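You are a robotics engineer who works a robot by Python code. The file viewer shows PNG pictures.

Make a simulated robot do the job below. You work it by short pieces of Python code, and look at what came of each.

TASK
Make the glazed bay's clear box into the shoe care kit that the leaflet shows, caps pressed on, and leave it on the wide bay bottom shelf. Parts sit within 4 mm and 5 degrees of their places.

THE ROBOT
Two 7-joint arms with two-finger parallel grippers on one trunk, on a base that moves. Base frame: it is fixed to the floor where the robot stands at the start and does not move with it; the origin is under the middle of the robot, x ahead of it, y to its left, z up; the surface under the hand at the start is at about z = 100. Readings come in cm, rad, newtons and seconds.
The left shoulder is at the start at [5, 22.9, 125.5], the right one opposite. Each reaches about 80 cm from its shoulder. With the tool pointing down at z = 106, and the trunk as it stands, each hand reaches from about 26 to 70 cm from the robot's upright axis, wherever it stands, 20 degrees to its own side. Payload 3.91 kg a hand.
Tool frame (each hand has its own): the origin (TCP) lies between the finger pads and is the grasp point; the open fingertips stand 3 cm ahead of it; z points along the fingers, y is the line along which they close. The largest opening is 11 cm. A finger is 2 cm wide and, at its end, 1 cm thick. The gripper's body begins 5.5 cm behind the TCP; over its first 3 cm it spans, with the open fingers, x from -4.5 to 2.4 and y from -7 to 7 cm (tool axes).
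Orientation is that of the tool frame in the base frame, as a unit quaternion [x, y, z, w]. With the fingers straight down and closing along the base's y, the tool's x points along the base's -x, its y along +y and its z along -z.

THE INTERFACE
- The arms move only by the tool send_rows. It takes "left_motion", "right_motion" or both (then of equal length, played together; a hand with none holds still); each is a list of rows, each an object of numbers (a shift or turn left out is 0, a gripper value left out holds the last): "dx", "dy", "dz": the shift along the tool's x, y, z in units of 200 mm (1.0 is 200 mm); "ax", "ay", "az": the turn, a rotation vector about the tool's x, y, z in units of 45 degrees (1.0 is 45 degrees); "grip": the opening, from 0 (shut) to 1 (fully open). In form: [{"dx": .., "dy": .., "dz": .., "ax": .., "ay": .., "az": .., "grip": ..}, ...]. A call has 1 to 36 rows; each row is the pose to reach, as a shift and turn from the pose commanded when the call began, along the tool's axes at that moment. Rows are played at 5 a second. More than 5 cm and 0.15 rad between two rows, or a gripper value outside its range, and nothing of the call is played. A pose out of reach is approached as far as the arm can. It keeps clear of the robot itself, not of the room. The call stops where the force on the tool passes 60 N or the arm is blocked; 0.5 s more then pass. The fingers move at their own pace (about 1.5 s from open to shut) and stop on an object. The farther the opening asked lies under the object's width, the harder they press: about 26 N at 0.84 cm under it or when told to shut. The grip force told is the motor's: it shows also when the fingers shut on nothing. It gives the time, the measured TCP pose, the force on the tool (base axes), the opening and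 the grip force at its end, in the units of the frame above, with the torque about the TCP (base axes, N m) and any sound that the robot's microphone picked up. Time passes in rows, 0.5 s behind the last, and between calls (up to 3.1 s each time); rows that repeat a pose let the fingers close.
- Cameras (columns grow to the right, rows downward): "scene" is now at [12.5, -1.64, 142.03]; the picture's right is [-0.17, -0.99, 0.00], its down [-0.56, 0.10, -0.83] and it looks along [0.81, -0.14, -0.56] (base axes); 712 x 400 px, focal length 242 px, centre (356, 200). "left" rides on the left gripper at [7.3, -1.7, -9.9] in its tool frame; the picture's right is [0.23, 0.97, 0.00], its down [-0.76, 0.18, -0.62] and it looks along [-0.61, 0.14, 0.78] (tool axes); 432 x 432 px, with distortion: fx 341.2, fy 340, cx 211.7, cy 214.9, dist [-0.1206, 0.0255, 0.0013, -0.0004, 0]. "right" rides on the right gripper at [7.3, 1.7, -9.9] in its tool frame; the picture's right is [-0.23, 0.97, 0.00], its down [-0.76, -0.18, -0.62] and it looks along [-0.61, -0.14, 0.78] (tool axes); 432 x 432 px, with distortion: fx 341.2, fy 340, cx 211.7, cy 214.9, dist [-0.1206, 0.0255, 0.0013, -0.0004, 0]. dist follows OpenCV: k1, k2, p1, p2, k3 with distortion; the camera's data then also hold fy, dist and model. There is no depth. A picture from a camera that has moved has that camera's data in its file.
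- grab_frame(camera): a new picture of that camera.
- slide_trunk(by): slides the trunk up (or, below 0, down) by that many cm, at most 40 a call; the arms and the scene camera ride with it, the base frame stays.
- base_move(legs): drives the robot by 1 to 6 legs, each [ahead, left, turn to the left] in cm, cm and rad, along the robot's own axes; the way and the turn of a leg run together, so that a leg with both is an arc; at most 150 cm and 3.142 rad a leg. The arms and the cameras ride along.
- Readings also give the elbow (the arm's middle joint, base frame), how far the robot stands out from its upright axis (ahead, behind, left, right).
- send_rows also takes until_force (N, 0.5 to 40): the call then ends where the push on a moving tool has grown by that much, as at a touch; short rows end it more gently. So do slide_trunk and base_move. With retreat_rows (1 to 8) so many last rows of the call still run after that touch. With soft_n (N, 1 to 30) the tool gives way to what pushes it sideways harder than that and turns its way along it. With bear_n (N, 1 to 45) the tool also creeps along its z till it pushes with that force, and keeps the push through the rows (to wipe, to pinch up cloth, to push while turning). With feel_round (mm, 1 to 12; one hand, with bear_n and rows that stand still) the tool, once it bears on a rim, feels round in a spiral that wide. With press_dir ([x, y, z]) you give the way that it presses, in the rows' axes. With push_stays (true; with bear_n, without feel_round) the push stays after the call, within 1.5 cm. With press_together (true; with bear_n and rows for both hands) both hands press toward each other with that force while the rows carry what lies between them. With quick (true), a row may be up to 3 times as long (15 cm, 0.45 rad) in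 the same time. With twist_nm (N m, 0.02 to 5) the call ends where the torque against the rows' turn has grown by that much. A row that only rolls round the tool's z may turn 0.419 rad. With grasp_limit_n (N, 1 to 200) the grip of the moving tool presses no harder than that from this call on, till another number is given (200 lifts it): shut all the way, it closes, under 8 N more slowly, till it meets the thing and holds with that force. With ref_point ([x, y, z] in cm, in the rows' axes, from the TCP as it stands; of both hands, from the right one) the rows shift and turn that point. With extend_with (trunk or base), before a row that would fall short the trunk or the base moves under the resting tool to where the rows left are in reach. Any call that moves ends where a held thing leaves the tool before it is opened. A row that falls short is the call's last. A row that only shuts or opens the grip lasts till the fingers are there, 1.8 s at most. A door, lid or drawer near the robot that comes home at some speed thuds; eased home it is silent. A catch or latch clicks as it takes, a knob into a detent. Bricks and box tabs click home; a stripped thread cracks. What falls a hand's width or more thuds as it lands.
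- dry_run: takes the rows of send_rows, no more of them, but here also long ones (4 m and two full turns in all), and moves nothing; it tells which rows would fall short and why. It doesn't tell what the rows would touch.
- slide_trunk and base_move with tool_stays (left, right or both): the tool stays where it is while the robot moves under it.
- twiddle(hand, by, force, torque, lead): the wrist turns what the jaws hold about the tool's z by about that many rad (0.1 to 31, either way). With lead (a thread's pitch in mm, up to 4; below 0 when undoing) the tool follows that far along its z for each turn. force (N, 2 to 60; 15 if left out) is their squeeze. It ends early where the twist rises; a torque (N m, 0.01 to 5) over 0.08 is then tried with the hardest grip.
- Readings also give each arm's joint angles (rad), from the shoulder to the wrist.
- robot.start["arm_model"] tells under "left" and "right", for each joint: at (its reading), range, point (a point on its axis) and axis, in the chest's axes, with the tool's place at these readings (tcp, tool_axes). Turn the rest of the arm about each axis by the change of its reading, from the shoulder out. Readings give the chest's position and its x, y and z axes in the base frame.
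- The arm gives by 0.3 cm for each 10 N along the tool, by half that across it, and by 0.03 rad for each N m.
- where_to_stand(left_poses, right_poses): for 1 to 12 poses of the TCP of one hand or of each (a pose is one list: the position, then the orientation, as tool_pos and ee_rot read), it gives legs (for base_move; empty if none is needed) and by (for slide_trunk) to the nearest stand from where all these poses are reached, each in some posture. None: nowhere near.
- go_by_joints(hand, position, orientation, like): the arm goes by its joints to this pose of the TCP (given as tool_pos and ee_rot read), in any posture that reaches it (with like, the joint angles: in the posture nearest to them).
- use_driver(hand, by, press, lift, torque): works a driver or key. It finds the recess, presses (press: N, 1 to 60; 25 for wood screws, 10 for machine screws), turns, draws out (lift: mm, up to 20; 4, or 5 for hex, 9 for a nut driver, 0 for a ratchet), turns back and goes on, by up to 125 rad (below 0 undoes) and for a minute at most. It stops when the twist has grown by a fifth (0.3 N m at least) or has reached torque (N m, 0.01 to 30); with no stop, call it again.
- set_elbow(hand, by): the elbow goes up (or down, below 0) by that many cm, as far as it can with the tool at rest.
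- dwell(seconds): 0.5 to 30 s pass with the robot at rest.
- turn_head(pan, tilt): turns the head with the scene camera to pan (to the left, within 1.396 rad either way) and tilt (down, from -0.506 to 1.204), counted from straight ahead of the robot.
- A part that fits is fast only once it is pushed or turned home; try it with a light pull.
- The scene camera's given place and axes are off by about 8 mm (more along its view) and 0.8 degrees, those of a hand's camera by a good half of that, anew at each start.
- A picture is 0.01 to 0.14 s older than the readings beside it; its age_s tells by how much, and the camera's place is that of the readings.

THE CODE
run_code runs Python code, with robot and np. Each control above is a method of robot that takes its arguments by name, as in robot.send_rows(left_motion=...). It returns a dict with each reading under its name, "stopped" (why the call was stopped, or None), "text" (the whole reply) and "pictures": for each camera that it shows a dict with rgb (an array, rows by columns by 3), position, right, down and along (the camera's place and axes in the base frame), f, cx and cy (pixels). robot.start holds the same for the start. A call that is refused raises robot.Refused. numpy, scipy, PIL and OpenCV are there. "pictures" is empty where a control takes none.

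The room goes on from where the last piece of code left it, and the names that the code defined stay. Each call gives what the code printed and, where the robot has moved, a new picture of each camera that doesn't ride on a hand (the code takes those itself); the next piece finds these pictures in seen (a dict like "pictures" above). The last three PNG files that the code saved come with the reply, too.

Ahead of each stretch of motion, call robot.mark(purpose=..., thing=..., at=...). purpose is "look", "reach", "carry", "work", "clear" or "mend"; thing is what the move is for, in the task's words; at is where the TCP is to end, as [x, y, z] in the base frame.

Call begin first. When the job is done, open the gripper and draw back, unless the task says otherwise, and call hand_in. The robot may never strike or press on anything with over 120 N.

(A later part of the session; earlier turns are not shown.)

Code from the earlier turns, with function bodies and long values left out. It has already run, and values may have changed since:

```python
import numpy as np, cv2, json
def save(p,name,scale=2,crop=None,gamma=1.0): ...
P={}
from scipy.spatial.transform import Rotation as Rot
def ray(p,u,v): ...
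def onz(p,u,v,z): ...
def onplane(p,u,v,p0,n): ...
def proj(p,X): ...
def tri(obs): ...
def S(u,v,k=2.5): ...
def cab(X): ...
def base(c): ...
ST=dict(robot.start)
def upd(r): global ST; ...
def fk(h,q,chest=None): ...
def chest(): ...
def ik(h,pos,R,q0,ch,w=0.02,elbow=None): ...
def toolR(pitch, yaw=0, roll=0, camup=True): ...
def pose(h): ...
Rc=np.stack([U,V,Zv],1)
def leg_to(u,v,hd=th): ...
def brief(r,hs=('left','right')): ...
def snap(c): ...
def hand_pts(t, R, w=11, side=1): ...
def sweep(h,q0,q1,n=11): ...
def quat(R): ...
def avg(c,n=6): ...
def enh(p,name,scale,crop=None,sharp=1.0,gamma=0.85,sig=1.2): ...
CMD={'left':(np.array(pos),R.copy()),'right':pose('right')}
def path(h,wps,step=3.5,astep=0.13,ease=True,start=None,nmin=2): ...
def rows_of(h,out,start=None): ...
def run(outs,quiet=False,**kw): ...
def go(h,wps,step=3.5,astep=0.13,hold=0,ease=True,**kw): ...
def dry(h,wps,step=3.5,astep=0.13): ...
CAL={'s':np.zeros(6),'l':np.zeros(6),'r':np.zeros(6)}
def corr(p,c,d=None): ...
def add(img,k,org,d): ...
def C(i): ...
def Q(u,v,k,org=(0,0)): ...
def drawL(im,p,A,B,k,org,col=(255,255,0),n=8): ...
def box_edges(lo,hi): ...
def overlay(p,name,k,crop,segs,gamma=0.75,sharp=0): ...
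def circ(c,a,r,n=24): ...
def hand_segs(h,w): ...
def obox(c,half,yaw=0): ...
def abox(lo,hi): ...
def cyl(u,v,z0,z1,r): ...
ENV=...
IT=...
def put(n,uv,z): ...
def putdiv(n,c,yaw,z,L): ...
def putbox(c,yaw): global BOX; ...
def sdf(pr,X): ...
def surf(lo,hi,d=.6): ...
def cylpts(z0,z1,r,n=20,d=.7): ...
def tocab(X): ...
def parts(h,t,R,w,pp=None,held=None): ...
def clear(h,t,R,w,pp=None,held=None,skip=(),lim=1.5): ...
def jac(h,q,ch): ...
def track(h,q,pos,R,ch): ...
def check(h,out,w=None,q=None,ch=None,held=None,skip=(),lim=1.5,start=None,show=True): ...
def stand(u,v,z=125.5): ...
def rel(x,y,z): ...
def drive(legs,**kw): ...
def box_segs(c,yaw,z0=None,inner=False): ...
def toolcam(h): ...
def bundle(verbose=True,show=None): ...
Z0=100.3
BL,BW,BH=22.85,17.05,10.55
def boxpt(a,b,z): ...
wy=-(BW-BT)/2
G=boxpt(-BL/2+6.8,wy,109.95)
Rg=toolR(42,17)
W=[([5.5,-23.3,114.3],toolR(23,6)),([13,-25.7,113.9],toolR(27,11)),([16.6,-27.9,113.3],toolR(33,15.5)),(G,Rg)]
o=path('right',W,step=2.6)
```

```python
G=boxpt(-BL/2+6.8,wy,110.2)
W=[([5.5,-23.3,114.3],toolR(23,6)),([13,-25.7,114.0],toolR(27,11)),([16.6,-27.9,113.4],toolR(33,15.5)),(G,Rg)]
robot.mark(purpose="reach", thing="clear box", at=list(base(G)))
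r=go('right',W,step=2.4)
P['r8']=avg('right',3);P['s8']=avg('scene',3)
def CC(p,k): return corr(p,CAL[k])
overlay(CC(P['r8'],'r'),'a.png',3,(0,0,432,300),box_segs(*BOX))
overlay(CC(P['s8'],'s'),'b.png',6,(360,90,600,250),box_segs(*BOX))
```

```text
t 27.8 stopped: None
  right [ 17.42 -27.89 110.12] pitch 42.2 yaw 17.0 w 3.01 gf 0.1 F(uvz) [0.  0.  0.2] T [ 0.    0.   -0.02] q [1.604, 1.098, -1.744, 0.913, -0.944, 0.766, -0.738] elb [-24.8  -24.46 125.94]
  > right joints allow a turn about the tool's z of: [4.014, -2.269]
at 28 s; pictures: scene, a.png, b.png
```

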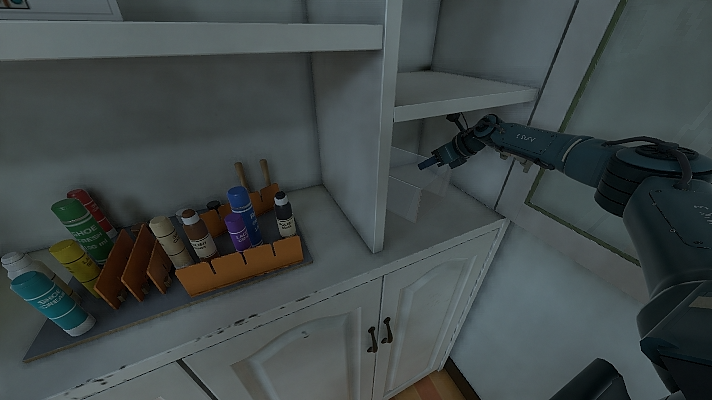

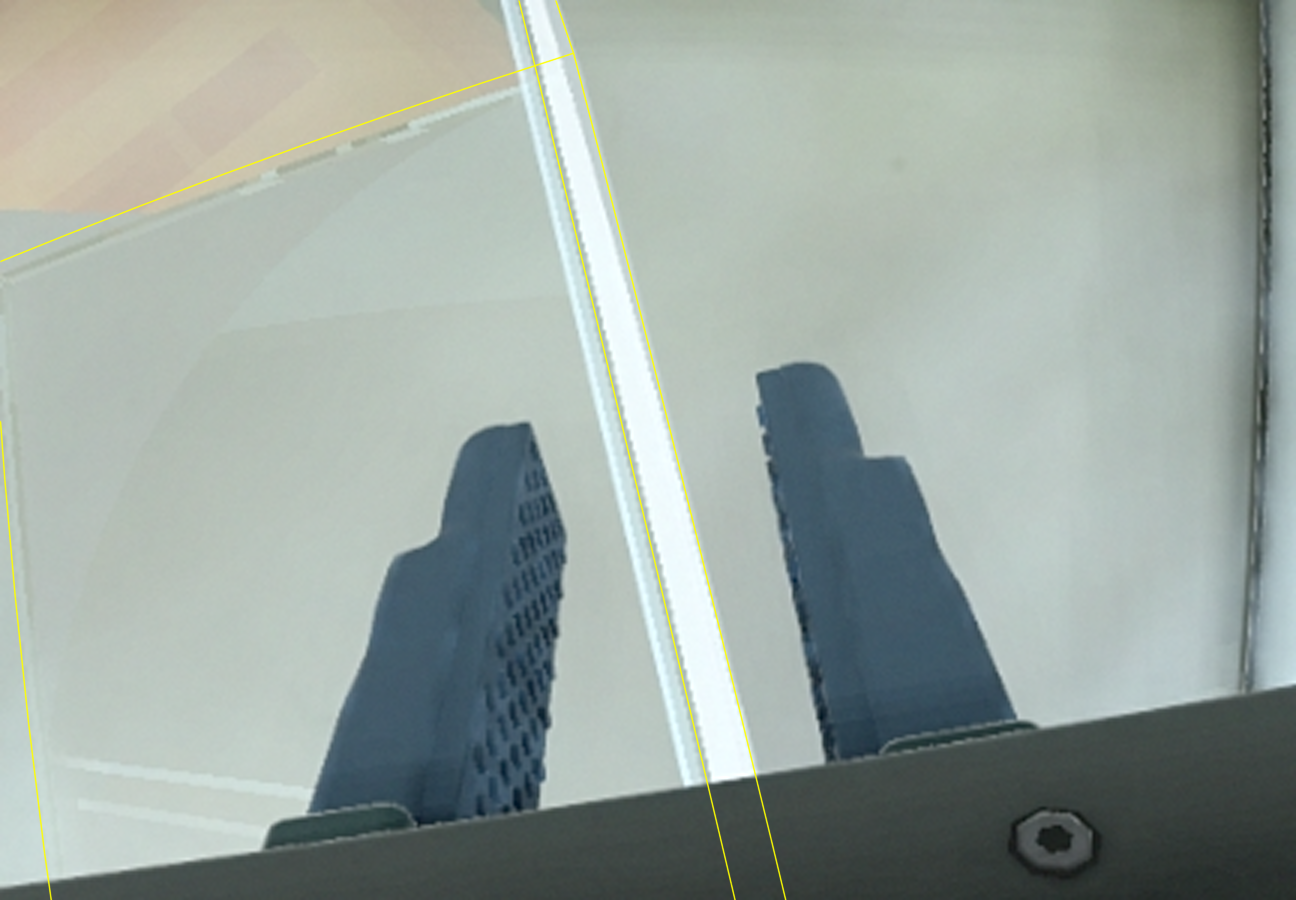

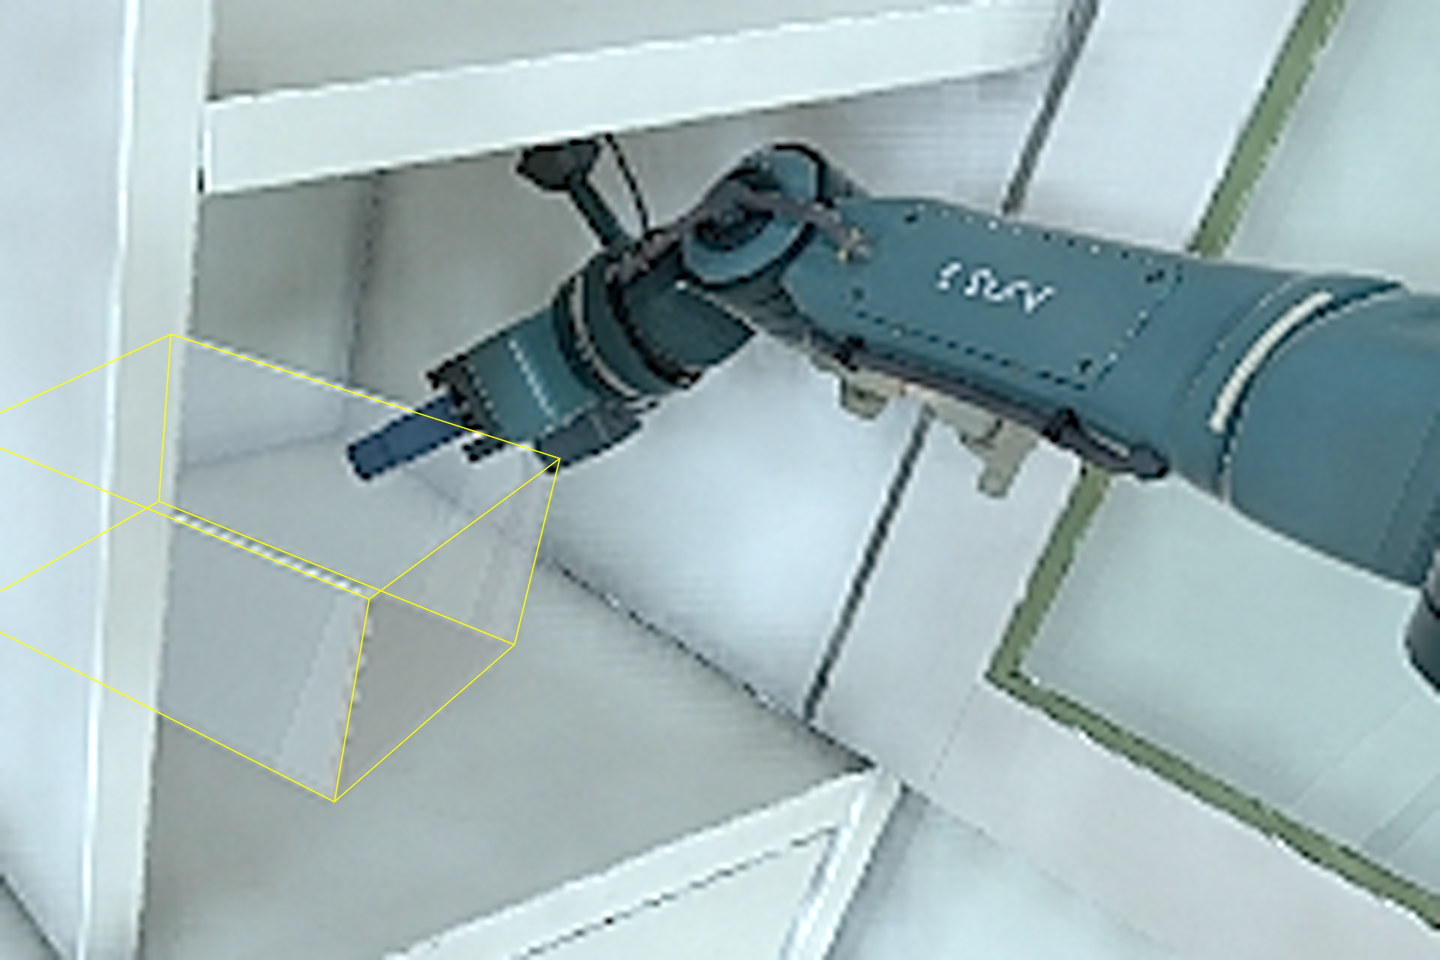

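```python
def grip(h,w,**kw):
    p,R=CMD[h];return run({h:[(p,R,w)]},**kw)
robot.mark(purpose="carry", thing="clear box", at=list(base([-18,-23,113])))
r=grip('right',0,quiet=True)
t,R=pose('right')
# box in the tool frame, squared to the pads
y_=np.radians(17);Mb=Rc@np.array([[np.cos(y_),-np.sin(y_),0],[np.sin(y_),np.cos(y_),0],[0,0,1]])
cb=t+Mb@np.array([BL/2-6.8,-wy,Z0-t[2]])
HB=(R.T@(cb-t),R.T@Mb)
heldbox=surf([-BL/2,-BW/2,0],[BL/2,BW/2,BH],1.0)@HB[1].T+HB[0]
del ENV['box']
W=[(G+[-.5,.3,1.6],toolR(42,15.5)),([9,-25.5,112.2],toolR(42,6)),([-4,-23.5,112.6],toolR(42,1)),([-18,-23,113],toolR(42,0))]
o=path('right',W,step=2.6);check('right',o,held=heldbox,lim=2.5);dry('right',W)
r=go('right',W[:1],step=1.0)
def held_segs(H,edges,h='right'):
    t,R=pose(h);return [(t+R@(H[0]+H[1]@a),t+R@(H[0]+H[1]@b)) for a,b in edges]
BE=box_edges([-BL/2,-BW/2,0],[BL/2,BW/2,BH])
P['r9']=avg('right',3);P['s9']=avg('scene',3)
overlay(CC(P['r9'],'r'),'a.png',2.5,(0,0,432,300),held_segs(HB,BE))
overlay(CC(P['s9'],'s'),'b.png',7,(370,100,520,240),held_segs(HB,BE))
```

```text
16 rows, ik err 0.02 q end [ 1.9   2.4  -1.68  2.37 -1.63  0.98 -0.03] elb [-61.17 -20.14 118.47] q4 0.95..2.37 q5 -1.82..-0.98 q6 0.66..0.98 q7 -0.69..0.24
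    wrist-gshelf 0.4@1, held-counter 0.8@0, wrist-hinge 1.1@0, fore-gshelf 1.2@0, cam-gshelf 1.6@6, body-hinge 1.9@1, wrist-sideR 2.0@0
12 rows; every row is in reach
t 29.7 stopped: None
  right [ 17.06 -27.63 111.7 ] pitch 41.8 yaw 15.7 w 0.3 gf 26.2 F(uvz) [-0.16 -1.29 -2.5 ] T [-0.25  0.04  0.  ] q [1.658, 1.133, -1.768, 0.988, -1.011, 0.756, -0.641] elb [-25.94 -24.87 126.33]
  > right joints allow a turn about the tool's z of: [3.84, -2.443]
at 30 s; pictures: scene, a.png, b.png
```

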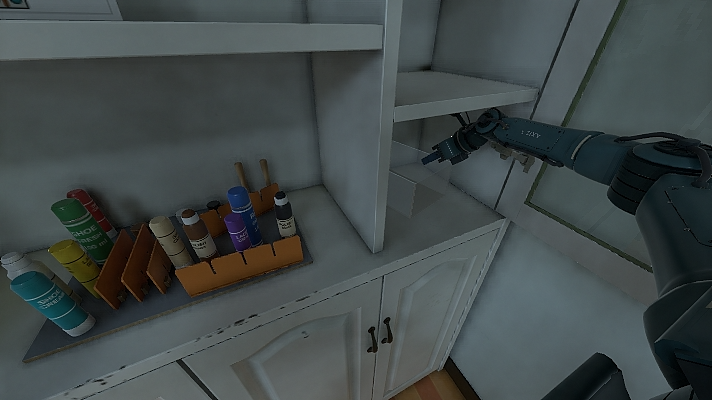

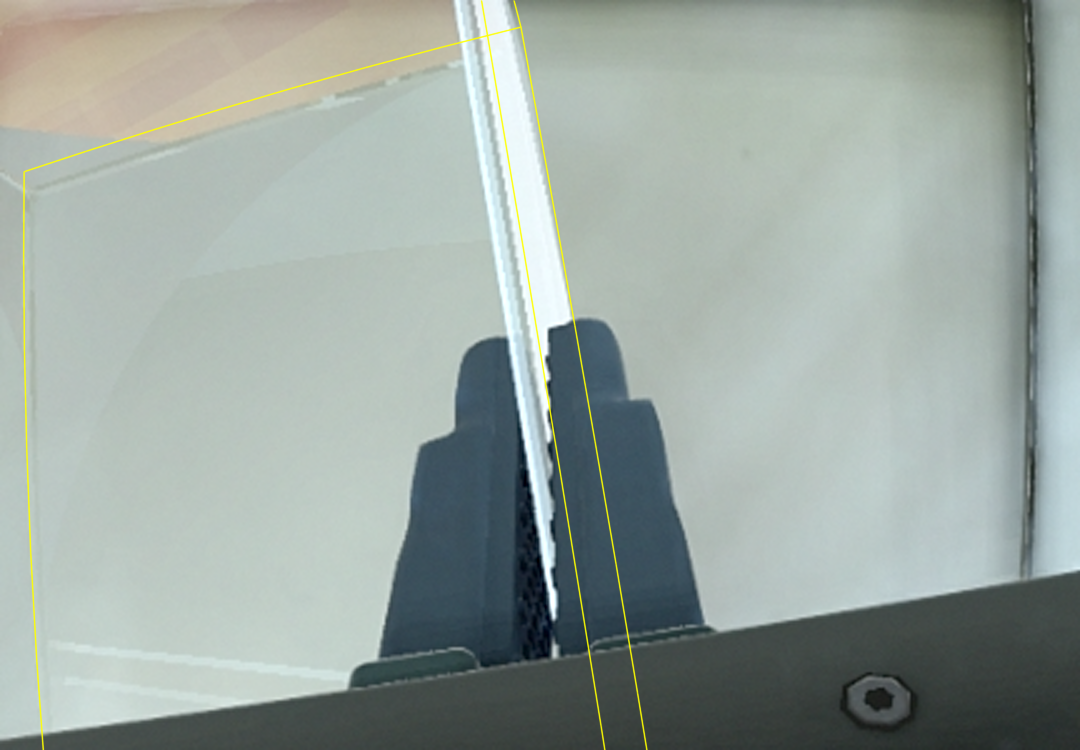

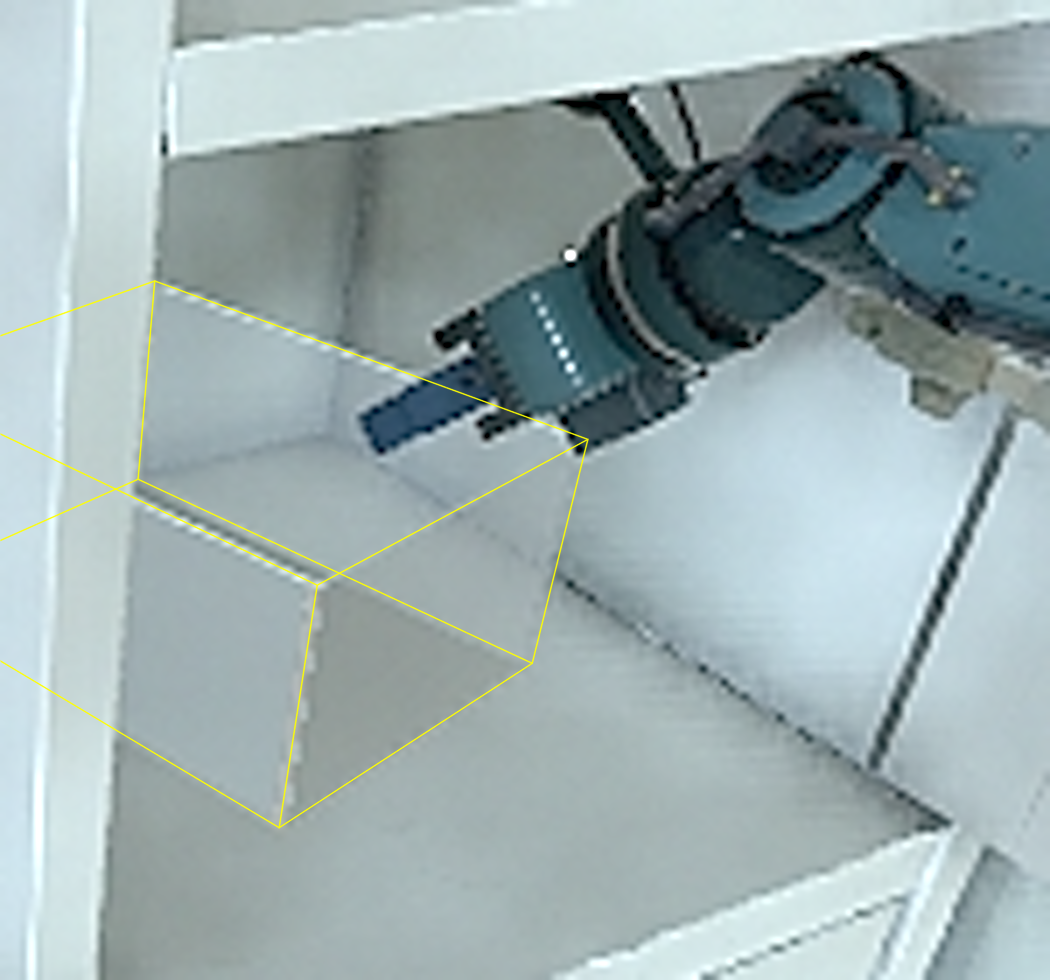

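```python
W=[([9,-25.5,111.7],toolR(41.5,6)),([-4,-23.5,112.2],toolR(42,1)),([-18,-23,113],toolR(42,0))]
r=go('right',W,step=3.0)
if not r['stopped']:
    robot.mark(purpose="carry", thing="clear box", at=list(base([-27,6.8,113])))
    r=drive([leg_to(-55,55)])
    upd(robot.turn_head(pan=0.12,tilt=0.62))
    P['s10']=avg('scene',3);P['l10']=avg('left',3)
    overlay(CC(P['s10'],'s'),'a.png',2.5,(0,0,712,400),held_segs(HB,BE))
    enh(P['l10'],'b.png',3,(0,0,432,300))
```

```text
t 32.7 stopped: None
  right [-18.24 -23.23 112.9 ] pitch 42.2 yaw 0.4 w 0.3 gf 25.7 F(uvz) [ 0.42  0.74 -2.  ] T [-0.25  0.12  0.03] q [1.855, 2.402, -1.649, 2.361, -1.595, 0.965, -0.049] elb [-61.35 -20.09 119.1 ]
  > right joints allow a turn about the tool's z of: [2.967, -2.967]
t 35.9 stopped: None
  left [-24.81  90.16 119.26] pitch 8.2 yaw -32.8 w 0.53 gf 0.2 F(uvz) [-0.04 -0.22  0.3 ] T [0.02 0.03 0.01] q [0.974, 2.346, -1.466, 2.419, 0.627, 0.595, -2.337] elb [-66.88 100.8  136.66]
  right [-27.2    5.86 113.  ] pitch 42.2 yaw 0.5 w 0.3 gf 26.4 F(uvz) [ 0.21  0.37 -3.  ] T [-0.23  0.12  0.  ] q [1.855, 2.4, -1.649, 2.36, -1.595, 0.965, -0.047] elb [-70.48   8.7  119.17]
base [-54.84  54.15 125.24] [13.07, 53.24, -0.274] [33.5, 29.5, 52.5, 54.0]
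at 37 s; pictures: scene, a.png, b.png
```

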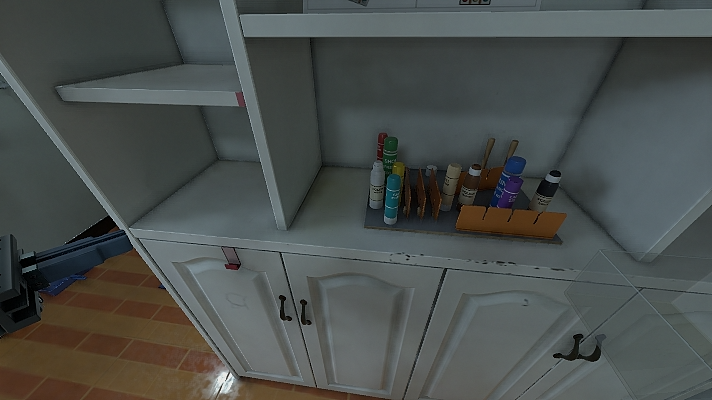

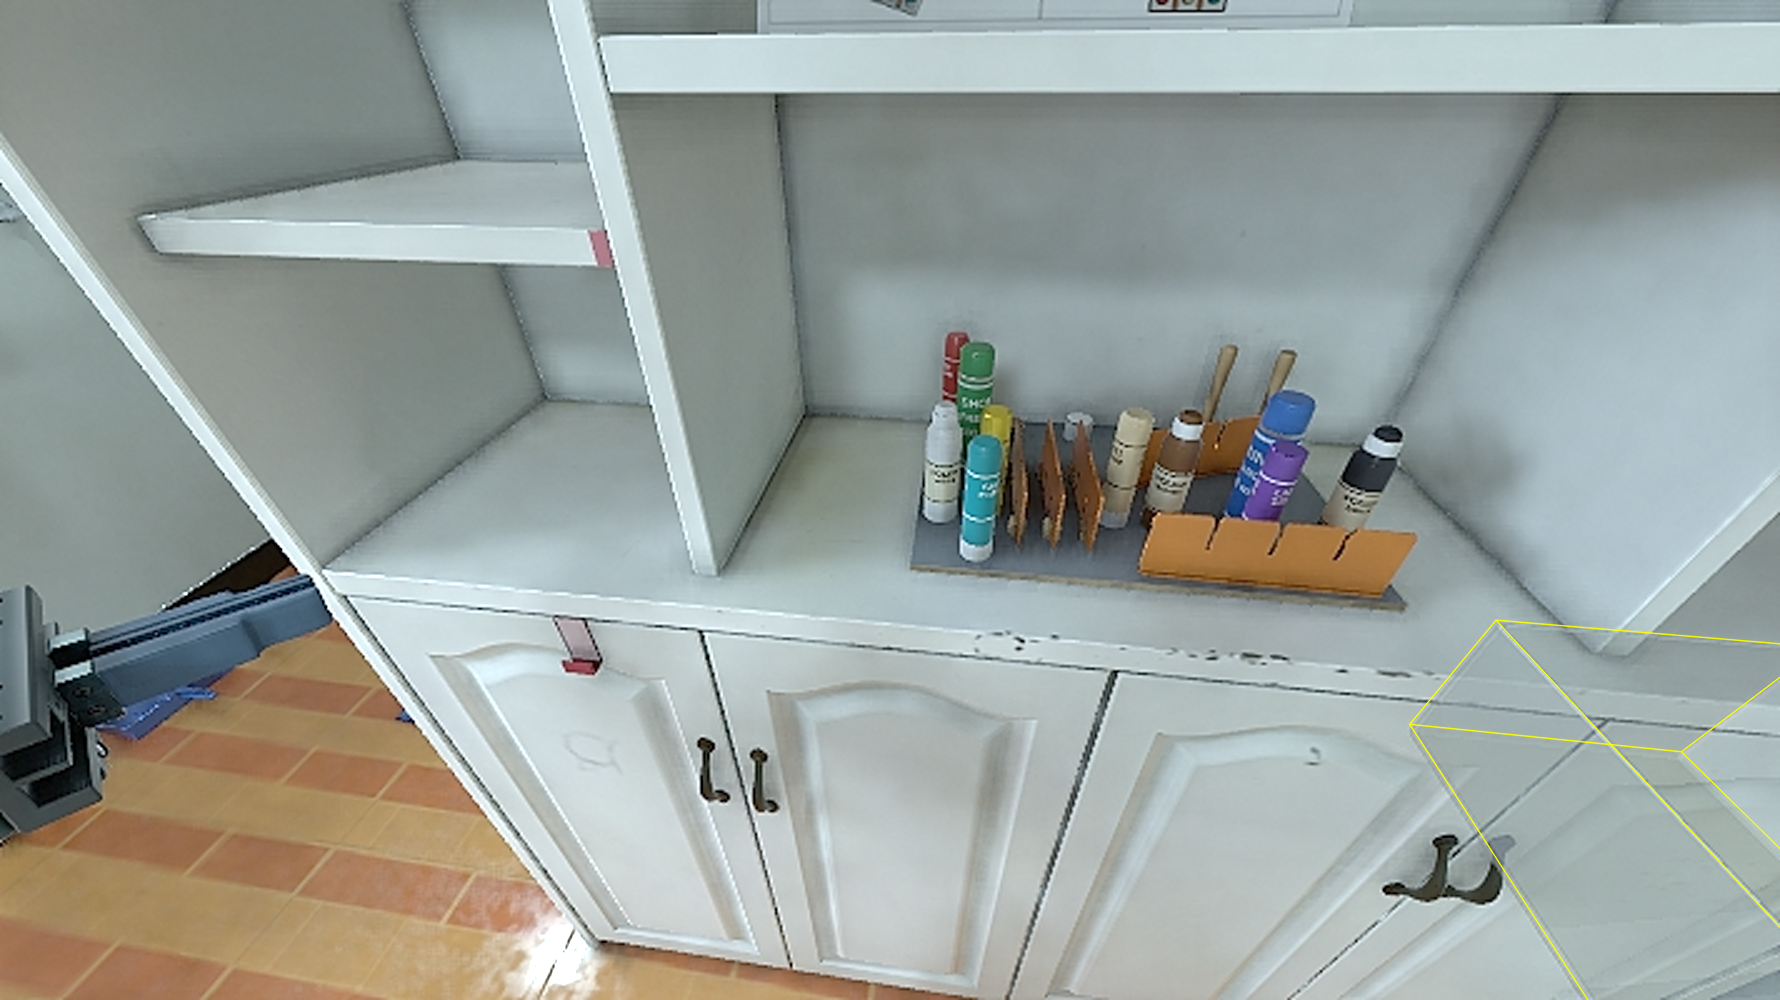

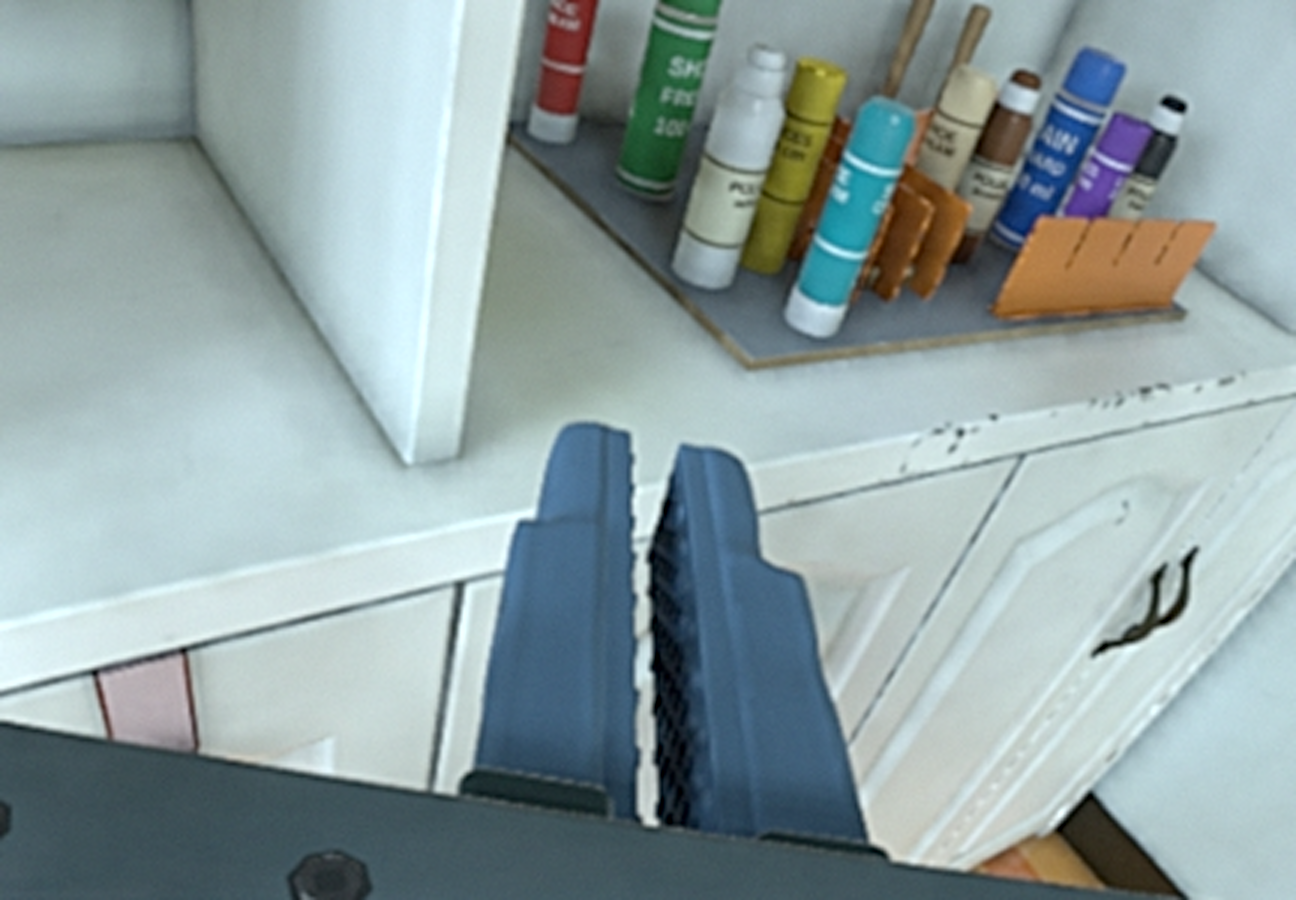

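```python
add('s10',2.5,(0,0),dict(matFL=(910,566),matFR=(1404,605),pLr=(719,575),pLl=(695,574),pRl=(1599,653),pRr=(1629,655),dgap1=(1116,671),dgap0=(701,631),dgap2=(1607,718),L1tl=(1155,513),L1tr=(1418,533),L1s1=(1209,549),L1s2=(1271,554),L1s3=(1336,559),teal=(986,443),white=(943,407),yellow=(996,412),green=(979,348),red=(957,337),beige=(1135,415),brown=(1188,416),purple=(1289,450),blue=(1293,399),black=(1388,432),br1=(1229,348),br2=(1287,353),backBL=(805,413),shLb=(612,93),shLt=(600,38),capw=(1079,417)))
add('l10',3,(0,0),dict(matFL=(752,360),matFR=(1186,312),pLr=(461,458),pLl=(407,464),dgap1=(1023,456),dgap0=(459,582),L1tl=(1041,216),L1tr=(1216,221),L1s1=(1066,268),L1s2=(1115,265),L1s3=(1158,263),teal=(887,107),white=(768,50),yellow=(820,66),beige=(974,74),brown=(1025,76),purple=(1130,120),blue=(1101,55),black=(1174,100),br2=(981,8),matBL=(511,130)))
PT,DP=bundle(show=['matFL','matFR','matBL','pLr','pLl','backBL','shLb','white','teal','yellow','L1tl','L1tr','purple','black','brown','blue','beige'])
W=[([-16.5,19,113],toolR(42,0)),([-14.2,33,113],toolR(42,0)),([-15,52,112.5],toolR(42,0)),([-16.5,60.6,112.0],toolR(42,0))]
o=path('right',W,step=3.4);check('right',o,held=heldbox,lim=2.5);dry('right',W)
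```

```text
s [-0.3  -0.41  1.24] [-0.2  -0.3   0.16]
l [-0.23  0.11 -0.13] [0.28 0.55 0.12]
r [-0.28  0.41  0.38] [-0.42  0.01 -0.07]
finger [-0.05  0.07 -0.07] [0.4, 0.3, 0.2, 0.3, 0.4, 0.8, 0.6, 0.0, 0.4, 0.5, 0.5]
L1tl [  5.82  37.61 108.01] s1:0.8 s5:0.1 l5:0.4 l1:1.3 l3:0.3 s6:1.0 s10:0.4 l10:0.9
L1tr [  5.32  15.67 108.  ] s1:0.4 s5:0.3 r3:0.7 s6:1.3 s10:0.1 l10:0.2
backBL [ 36.    78.54 100.  ] s3:0.4 s10:0.5
beige [ 14.    38.85 113.65] s1:0.5 s5:0.4 l5:1.1 s6:0.2 s10:0.9 l10:0.4
black [ 12.69  16.99 113.96] s1:0.4 s5:0.6 s6:0.9 s10:0.4 l10:0.4
blue [ 15.21  25.   115.71] s1:0.6 s5:0.1 l5:0.6 s2:1.3 s3:0.6 s6:0.6 s10:1.0 l10:0.4
brown [ 13.76  34.11 113.96] s1:0.3 s5:0.1 l5:0.5 s6:0.3 s10:0.7 l10:0.3
matBL [ 34.5   59.77 101.25] l5:1.3 l10:2.6
matFL [  3.95  59.8  100.65] s1:1.1 s5:0.2 l5:0.5 s2:0.5 l1:1.3 l3:1.3 s6:1.7 s10:0.4 l10:0.8
matFR [  4.    13.96 100.61] s1:0.8 s5:0.3 r1:0.7 r3:2.0 s6:0.3 s10:1.1 l10:0.6
pLl [  0.79  81.14 100.24] s10:0.1 l10:0.1
pLr [  0.59  78.73 100.37] s1:0.2 s5:0.2 s2:0.6 l3:2.5 s10:0.8 l10:0.8
purple [  9.62  26.6  113.29] s1:0.4 s5:0.3 l5:0.3 s6:0.2 s10:0.8 l10:0.1
shLb [  0.57  78.23 140.05] s5:0.4 s10:0.3
teal [  6.65  53.48 113.76] s1:0.7 s5:0.4 l5:0.5 l3:2.2 s6:0.4 s10:0.2 l10:1.8
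white [ 12.73  57.48 114.19] s1:0.3 s5:0.3 l5:0.2 s10:0.9 l10:0.5
yellow [ 13.75  52.36 113.32] s1:0.4 s5:0.2 l5:0.7 s6:0.1 s10:0.3 l10:0.4
19 rows, ik err 1.67 q end [ 1.45  0.01 -1.51  2.05 -2.46  1.99  1.81] elb [-18.98  33.04 121.64] q4 2.05..2.49 q5 -2.69..-1.63 q6 0.94..1.99 q7 0.00..1.81
    held-partL 1.8@18, held-counter 1.8@18
18 rows; right hand would fall short: row 6, 7, 8, 9, 10, 11, 12, 13, 14, 15, 16, 17, 18 (row 6: joint 4 at its end (1 is at the shoulder); short by 1.9 cm and 0.0 rad; another posture of the arm reaches the last pose; with extend_with the robot looks for a place from which the rows are in reach)
at 37 s; pictures: scene
```

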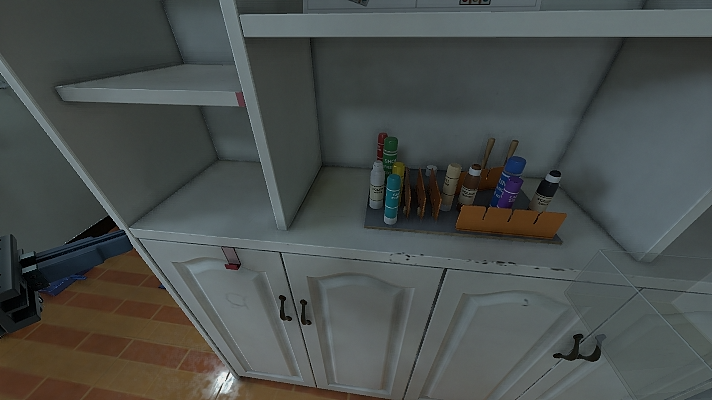

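```python
ENV['partL']=[abox([.5,78.6,99],[40,81.4,230])];ENV['shelf']=[abox([.7,0,140],[40,80,143])];ENV['back']=[abox([36.1,-42,99],[40,125,230])]
ZM=100.75
for n in IT:
    if n in PT: put(n,cab(PT[n])[:2],ZM)
robot.mark(purpose="carry", thing="clear box", at=list(base([-16.5,60.6,112])))
r=drive([leg_to(-60,73)])
W=[([-21,37,113],toolR(42,0)),([-16.5,51,112.5],toolR(42,0)),([-16.0,60.6,112.0],toolR(42,0))]
o=path('right',W,step=3.4);check('right',o,held=heldbox,lim=2.5);d=dry('right',W)
if 'every row' in d['text']:
    r=go('right',W,step=3.4)
    P['s11']=avg('scene',3);P['r11']=avg('right',3)
    overlay(CC(P['s11'],'s'),'a.png',5,(250,120,550,340),held_segs(HB,BE))
    overlay(CC(P['r11'],'r'),'b.png',2.5,(0,0,432,300),held_segs(HB,BE))
```

```text
t 39.6 stopped: None
  left [-30.15 108.05 119.12] pitch 8.3 yaw -32.9 w 0.53 gf 0.1 F(uvz) [ 0.41  0.01 -0.2 ] T [-0.03 -0.02 -0.04] q [0.972, 2.346, -1.466, 2.419, 0.627, 0.595, -2.337] elb [-72.1  118.84 136.93]
  right [-32.19  23.88 112.92] pitch 42.3 yaw 0.7 w 0.3 gf 26.0 F(uvz) [ 0.46 -0.91 -2.4 ] T [-0.28  0.08 -0.02] q [1.855, 2.4, -1.649, 2.36, -1.595, 0.965, -0.047] elb [-75.48  26.71 118.95]
base [-60.23  72.16 125.25] [12.68, 71.92, -0.265] [33.5, 29.5, 52.5, 54.1]
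14 rows, ik err 0.01 q end [ 1.78  0.7  -1.8   2.34 -2.36  1.5   1.74] elb [-30.44  30.97 129.86] q4 2.34..2.49 q5 -2.38..-1.63 q6 0.94..1.50 q7 0.01..1.74
    held-partL 1.2@13, held-counter 1.8@13
13 rows; every row is in reach
t 42.9 stopped: None
  right [-16.19  60.7  112.14] pitch 42.0 yaw 0.4 w 0.3 gf 25.7 F(uvz) [-0.33 -0.3  -2.9 ] T [-0.26  0.1   0.  ] q [1.766, 0.7, -1.778, 2.356, -2.36, 1.508, 1.742] elb [-30.17  30.95 129.84]
  > right joints allow a turn about the tool's z of: [1.92, -5.411]
at 43 s; pictures: scene, a.png, b.png
```

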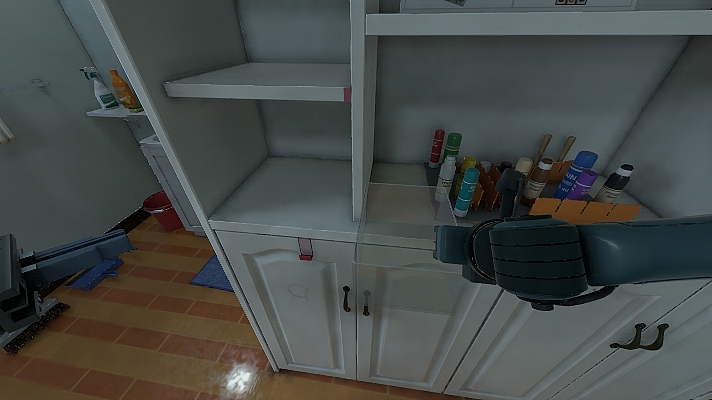

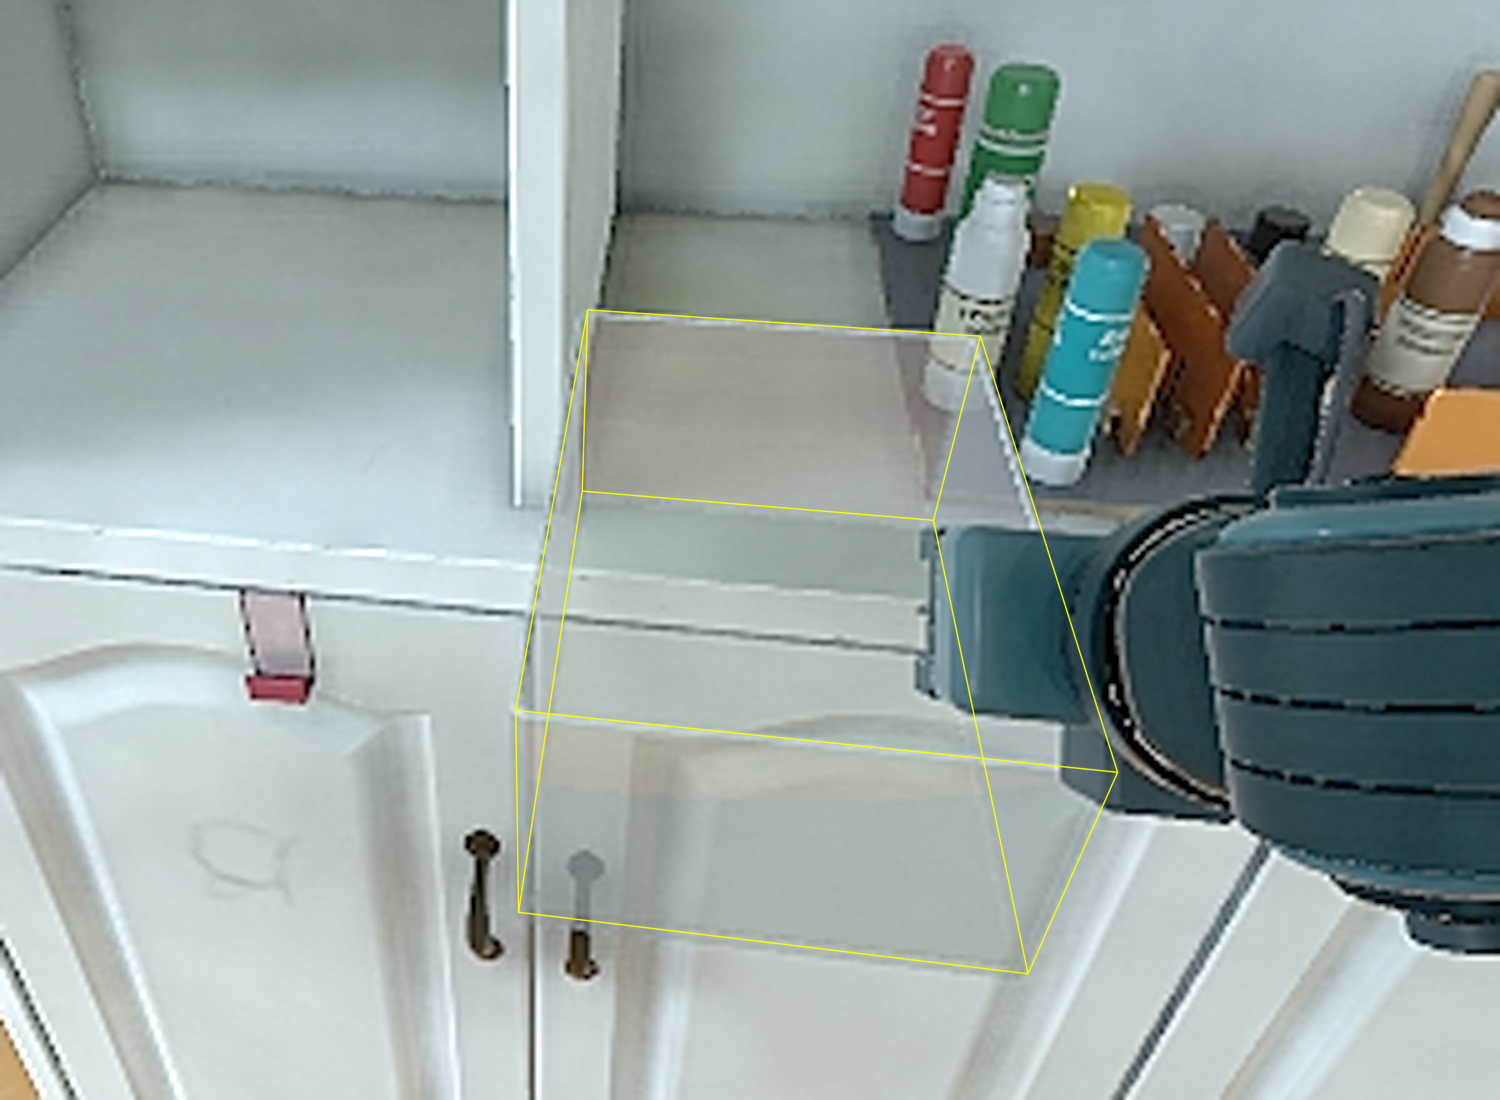

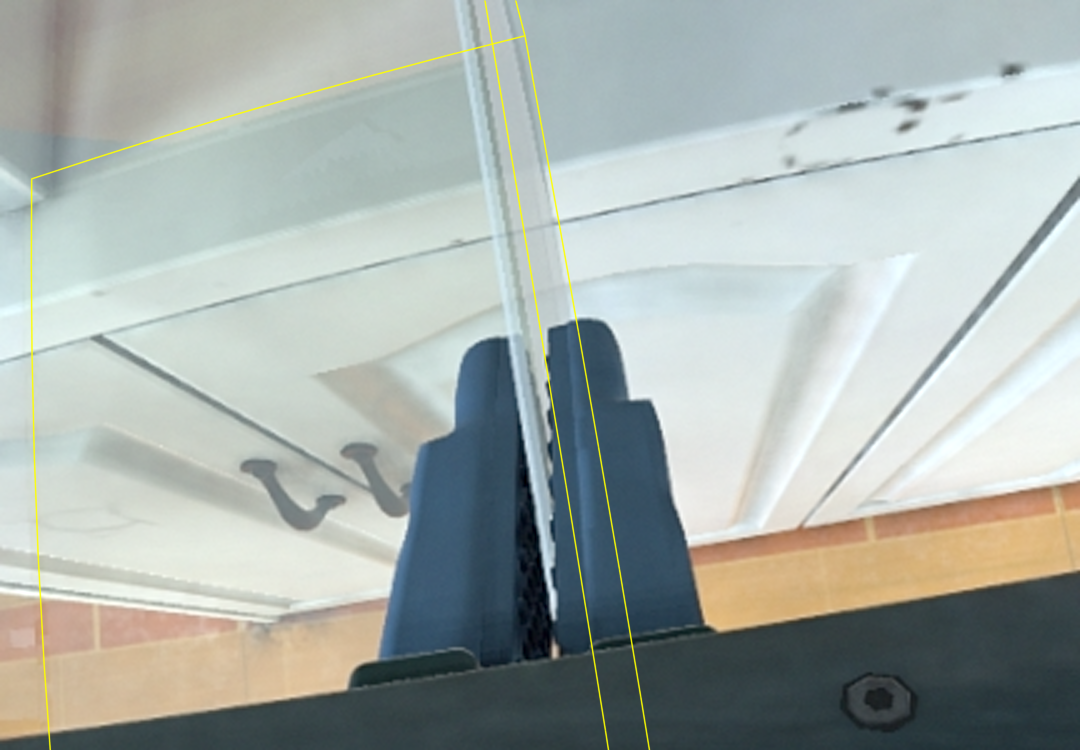

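```python
W=[([-5,60.7,111.7],toolR(42,0)),([6.8,60.7,111.5],toolR(42,0))]
o=path('right',W,step=2.6);check('right',o,held=heldbox,lim=2.0)
robot.mark(purpose="carry", thing="clear box", at=list(base([7.7,60.7,110.2])))
r=go('right',W,step=2.6)
P['s12']=avg('scene',3);P['r12']=avg('right',3)
matL=[(base([3.9,59.8,ZM]),base([35,59.8,ZM]),(255,0,0)),(base([.6,78.7,Z0]),base([36,78.7,Z0]),(255,0,0))]
overlay(CC(P['s12'],'s'),'a.png',7,(330,120,530,270),held_segs(HB,BE)+matL)
overlay(CC(P['r12'],'r'),'b.png',3,(0,0,432,300),held_segs(HB,BE)+matL)
```

```text
10 rows, ik err 0.02 q end [ 1.68  0.46 -1.78  1.42 -2.23  1.02  1.23] elb [-26.3   37.68 128.07] q4 1.42..2.33 q5 -2.37..-2.23 q6 1.02..1.49 q7 1.23..1.72
    held-partL 1.0@8, held-mat 1.1@9, held-white 1.2@5, held-counter 1.3@9, fing-white 1.8@9
t 45.3 stopped: None
  right [  6.7   61.   111.68] pitch 41.7 yaw -0.0 w 0.3 gf 26.1 F(uvz) [-0.15 -0.56 -2.2 ] T [-0.22  0.06 -0.02] q [1.702, 0.447, -1.792, 1.419, -2.222, 1.019, 1.241] elb [-26.58  37.88 128.5 ]
  > right joints allow a turn about the tool's z of: [2.269, -4.538]
at 45 s; pictures: scene, a.png, b.png
```

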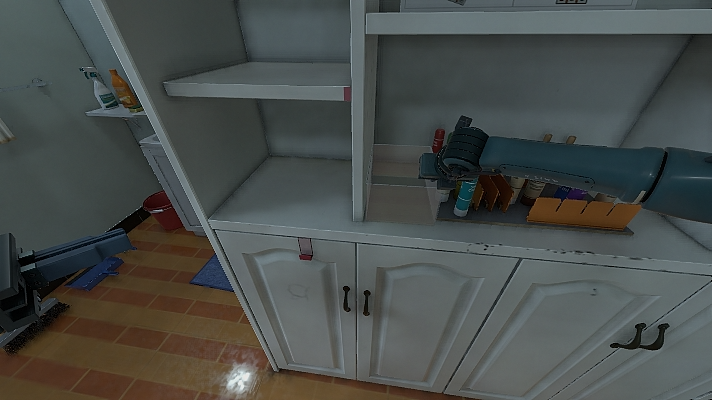

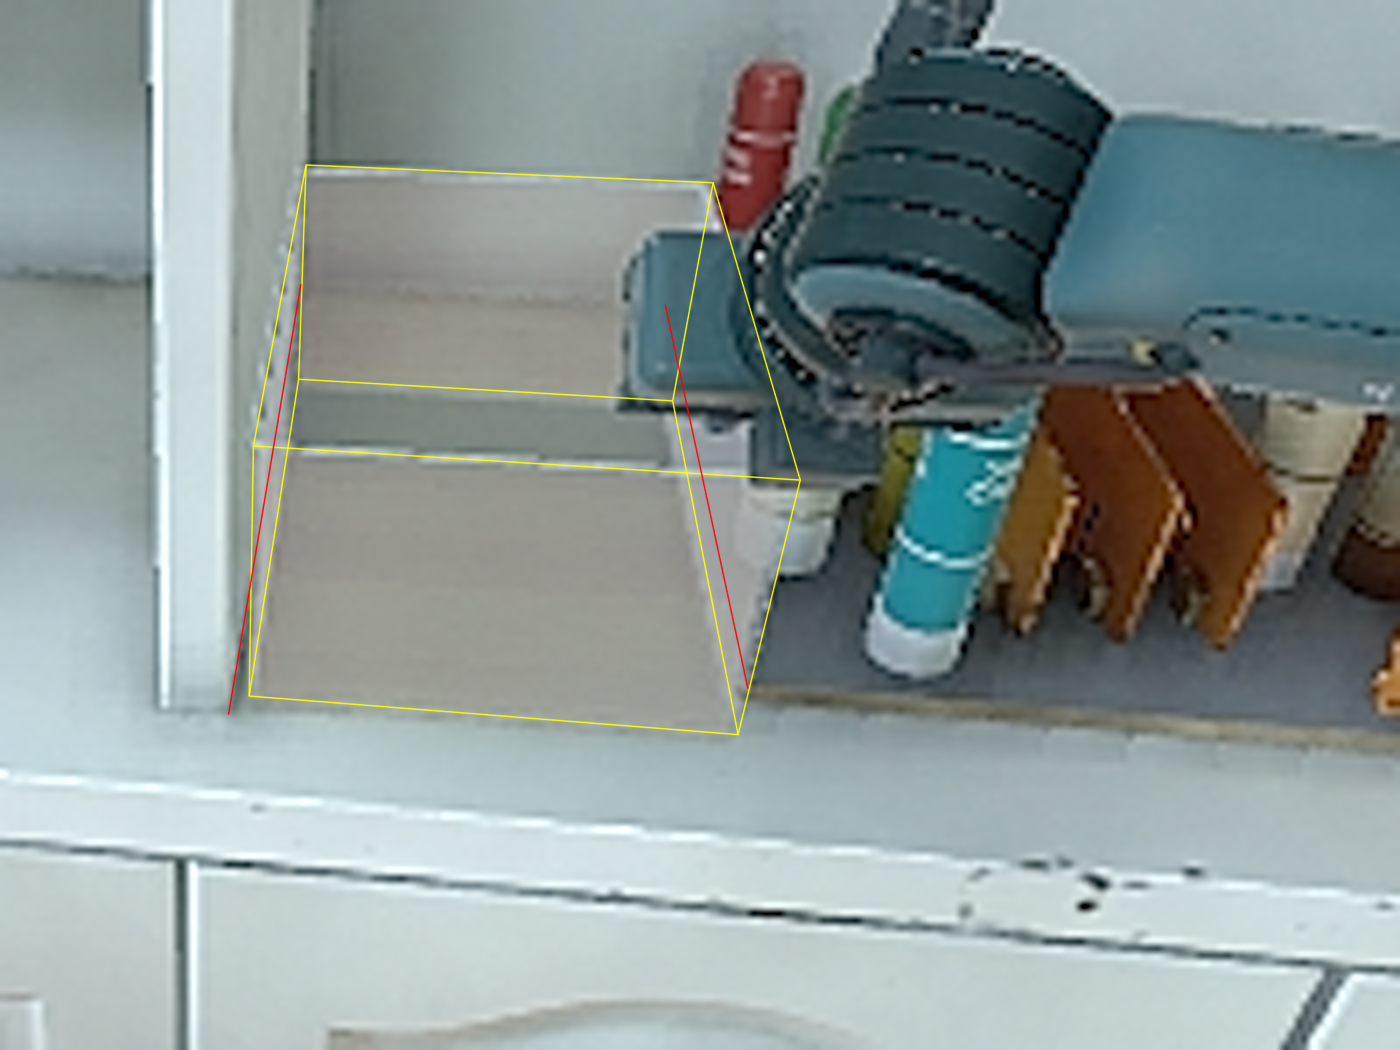

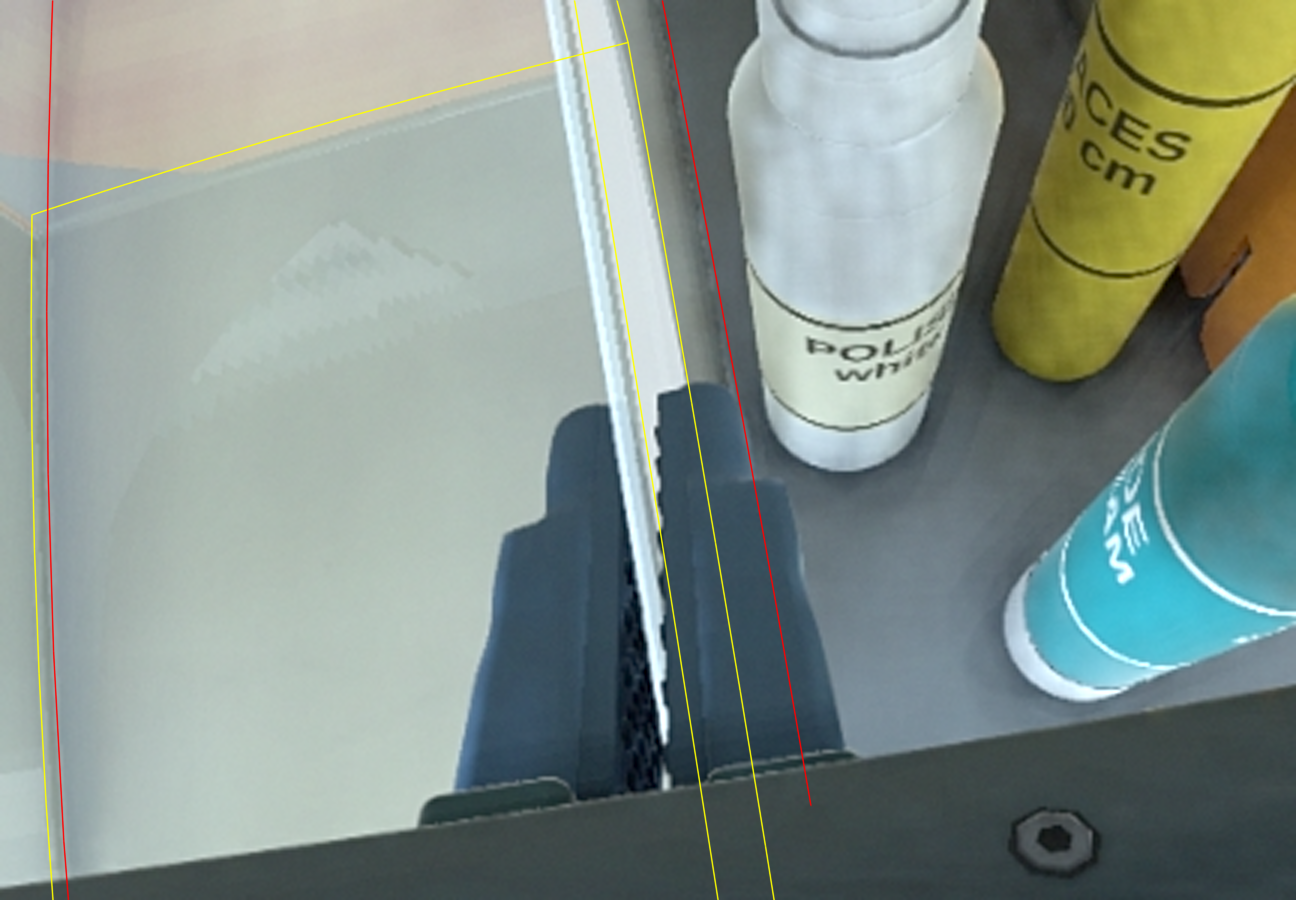

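```python
def blend(h,a=0.6):
    p,R=CMD[h];pm,Rm=pose(h)
    CMD[h]=(p+a*(pm-p),R@Rot.from_rotvec(a*Rot.from_matrix(R.T@Rm).as_rotvec()).as_matrix())
blend('right',.8)
robot.mark(purpose="carry", thing="clear box", at=list(base([7.65,60.75,110.15])))
r=go('right',[([7.5,60.75,111.0],toolR(42,0)),([7.65,60.75,110.15],toolR(42,0))],step=0.6)
robot.mark(purpose="clear", thing="clear box", at=list(base([-6,61,121.5])))
r=grip('right',1.5,quiet=True)
putbox([12.3,69.1],0)
W=[([6.0,60.9,113.2],toolR(42,0)),([2,62,117.5],toolR(38,0)),([-4,63,122],toolR(30,3))]
o=path('right',W,step=2.6);check('right',o,lim=1.5)
r=run({'right':o});blend('right')
P['s13']=avg('scene',3);P['r13']=avg('right',4)
overlay(CC(P['s13'],'s'),'a.png',7,(330,120,530,270),box_segs(*BOX))
enh(P['r13'],'b.png',4,(0,0,432,300),0.7,1.0)
```

```text
t 46.5 stopped: None
  right [  7.66  60.67 110.13] pitch 42.0 yaw 0.4 w 0.3 gf 26.4 F(uvz) [ 0.08 -0.29 -2.7 ] T [-0.2   0.11 -0.01] q [1.669, 0.431, -1.796, 1.363, -2.231, 0.981, 1.223] elb [-26.11  38.51 127.43]
  > right joints allow a turn about the tool's z of: [2.269, -4.538]
8 rows, ik err 0.02 q end [ 1.89  0.6  -1.73  1.95 -2.36  1.28  1.49] elb [-29.57  33.53 133.23] q4 1.38..1.95 q5 -2.36..-2.20 q6 1.00..1.28 q7 1.23..1.49
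    fing-box 0.4@1, fing-white 1.0@0, body-box 1.2@0
t 49.2 stopped: None
  right [ -3.94  63.   122.14] pitch 30.1 yaw 2.8 w 1.5 gf 0.0 F(uvz) [-0.73  1.14  0.  ] T [-0.02  0.    0.02] q [1.89, 0.604, -1.721, 1.951, -2.356, 1.283, 1.478] elb [-29.49  33.27 133.3 ]
  > right joints allow a turn about the tool's z of: [2.094, -5.061]
at 49 s; pictures: scene, a.png, b.png
```

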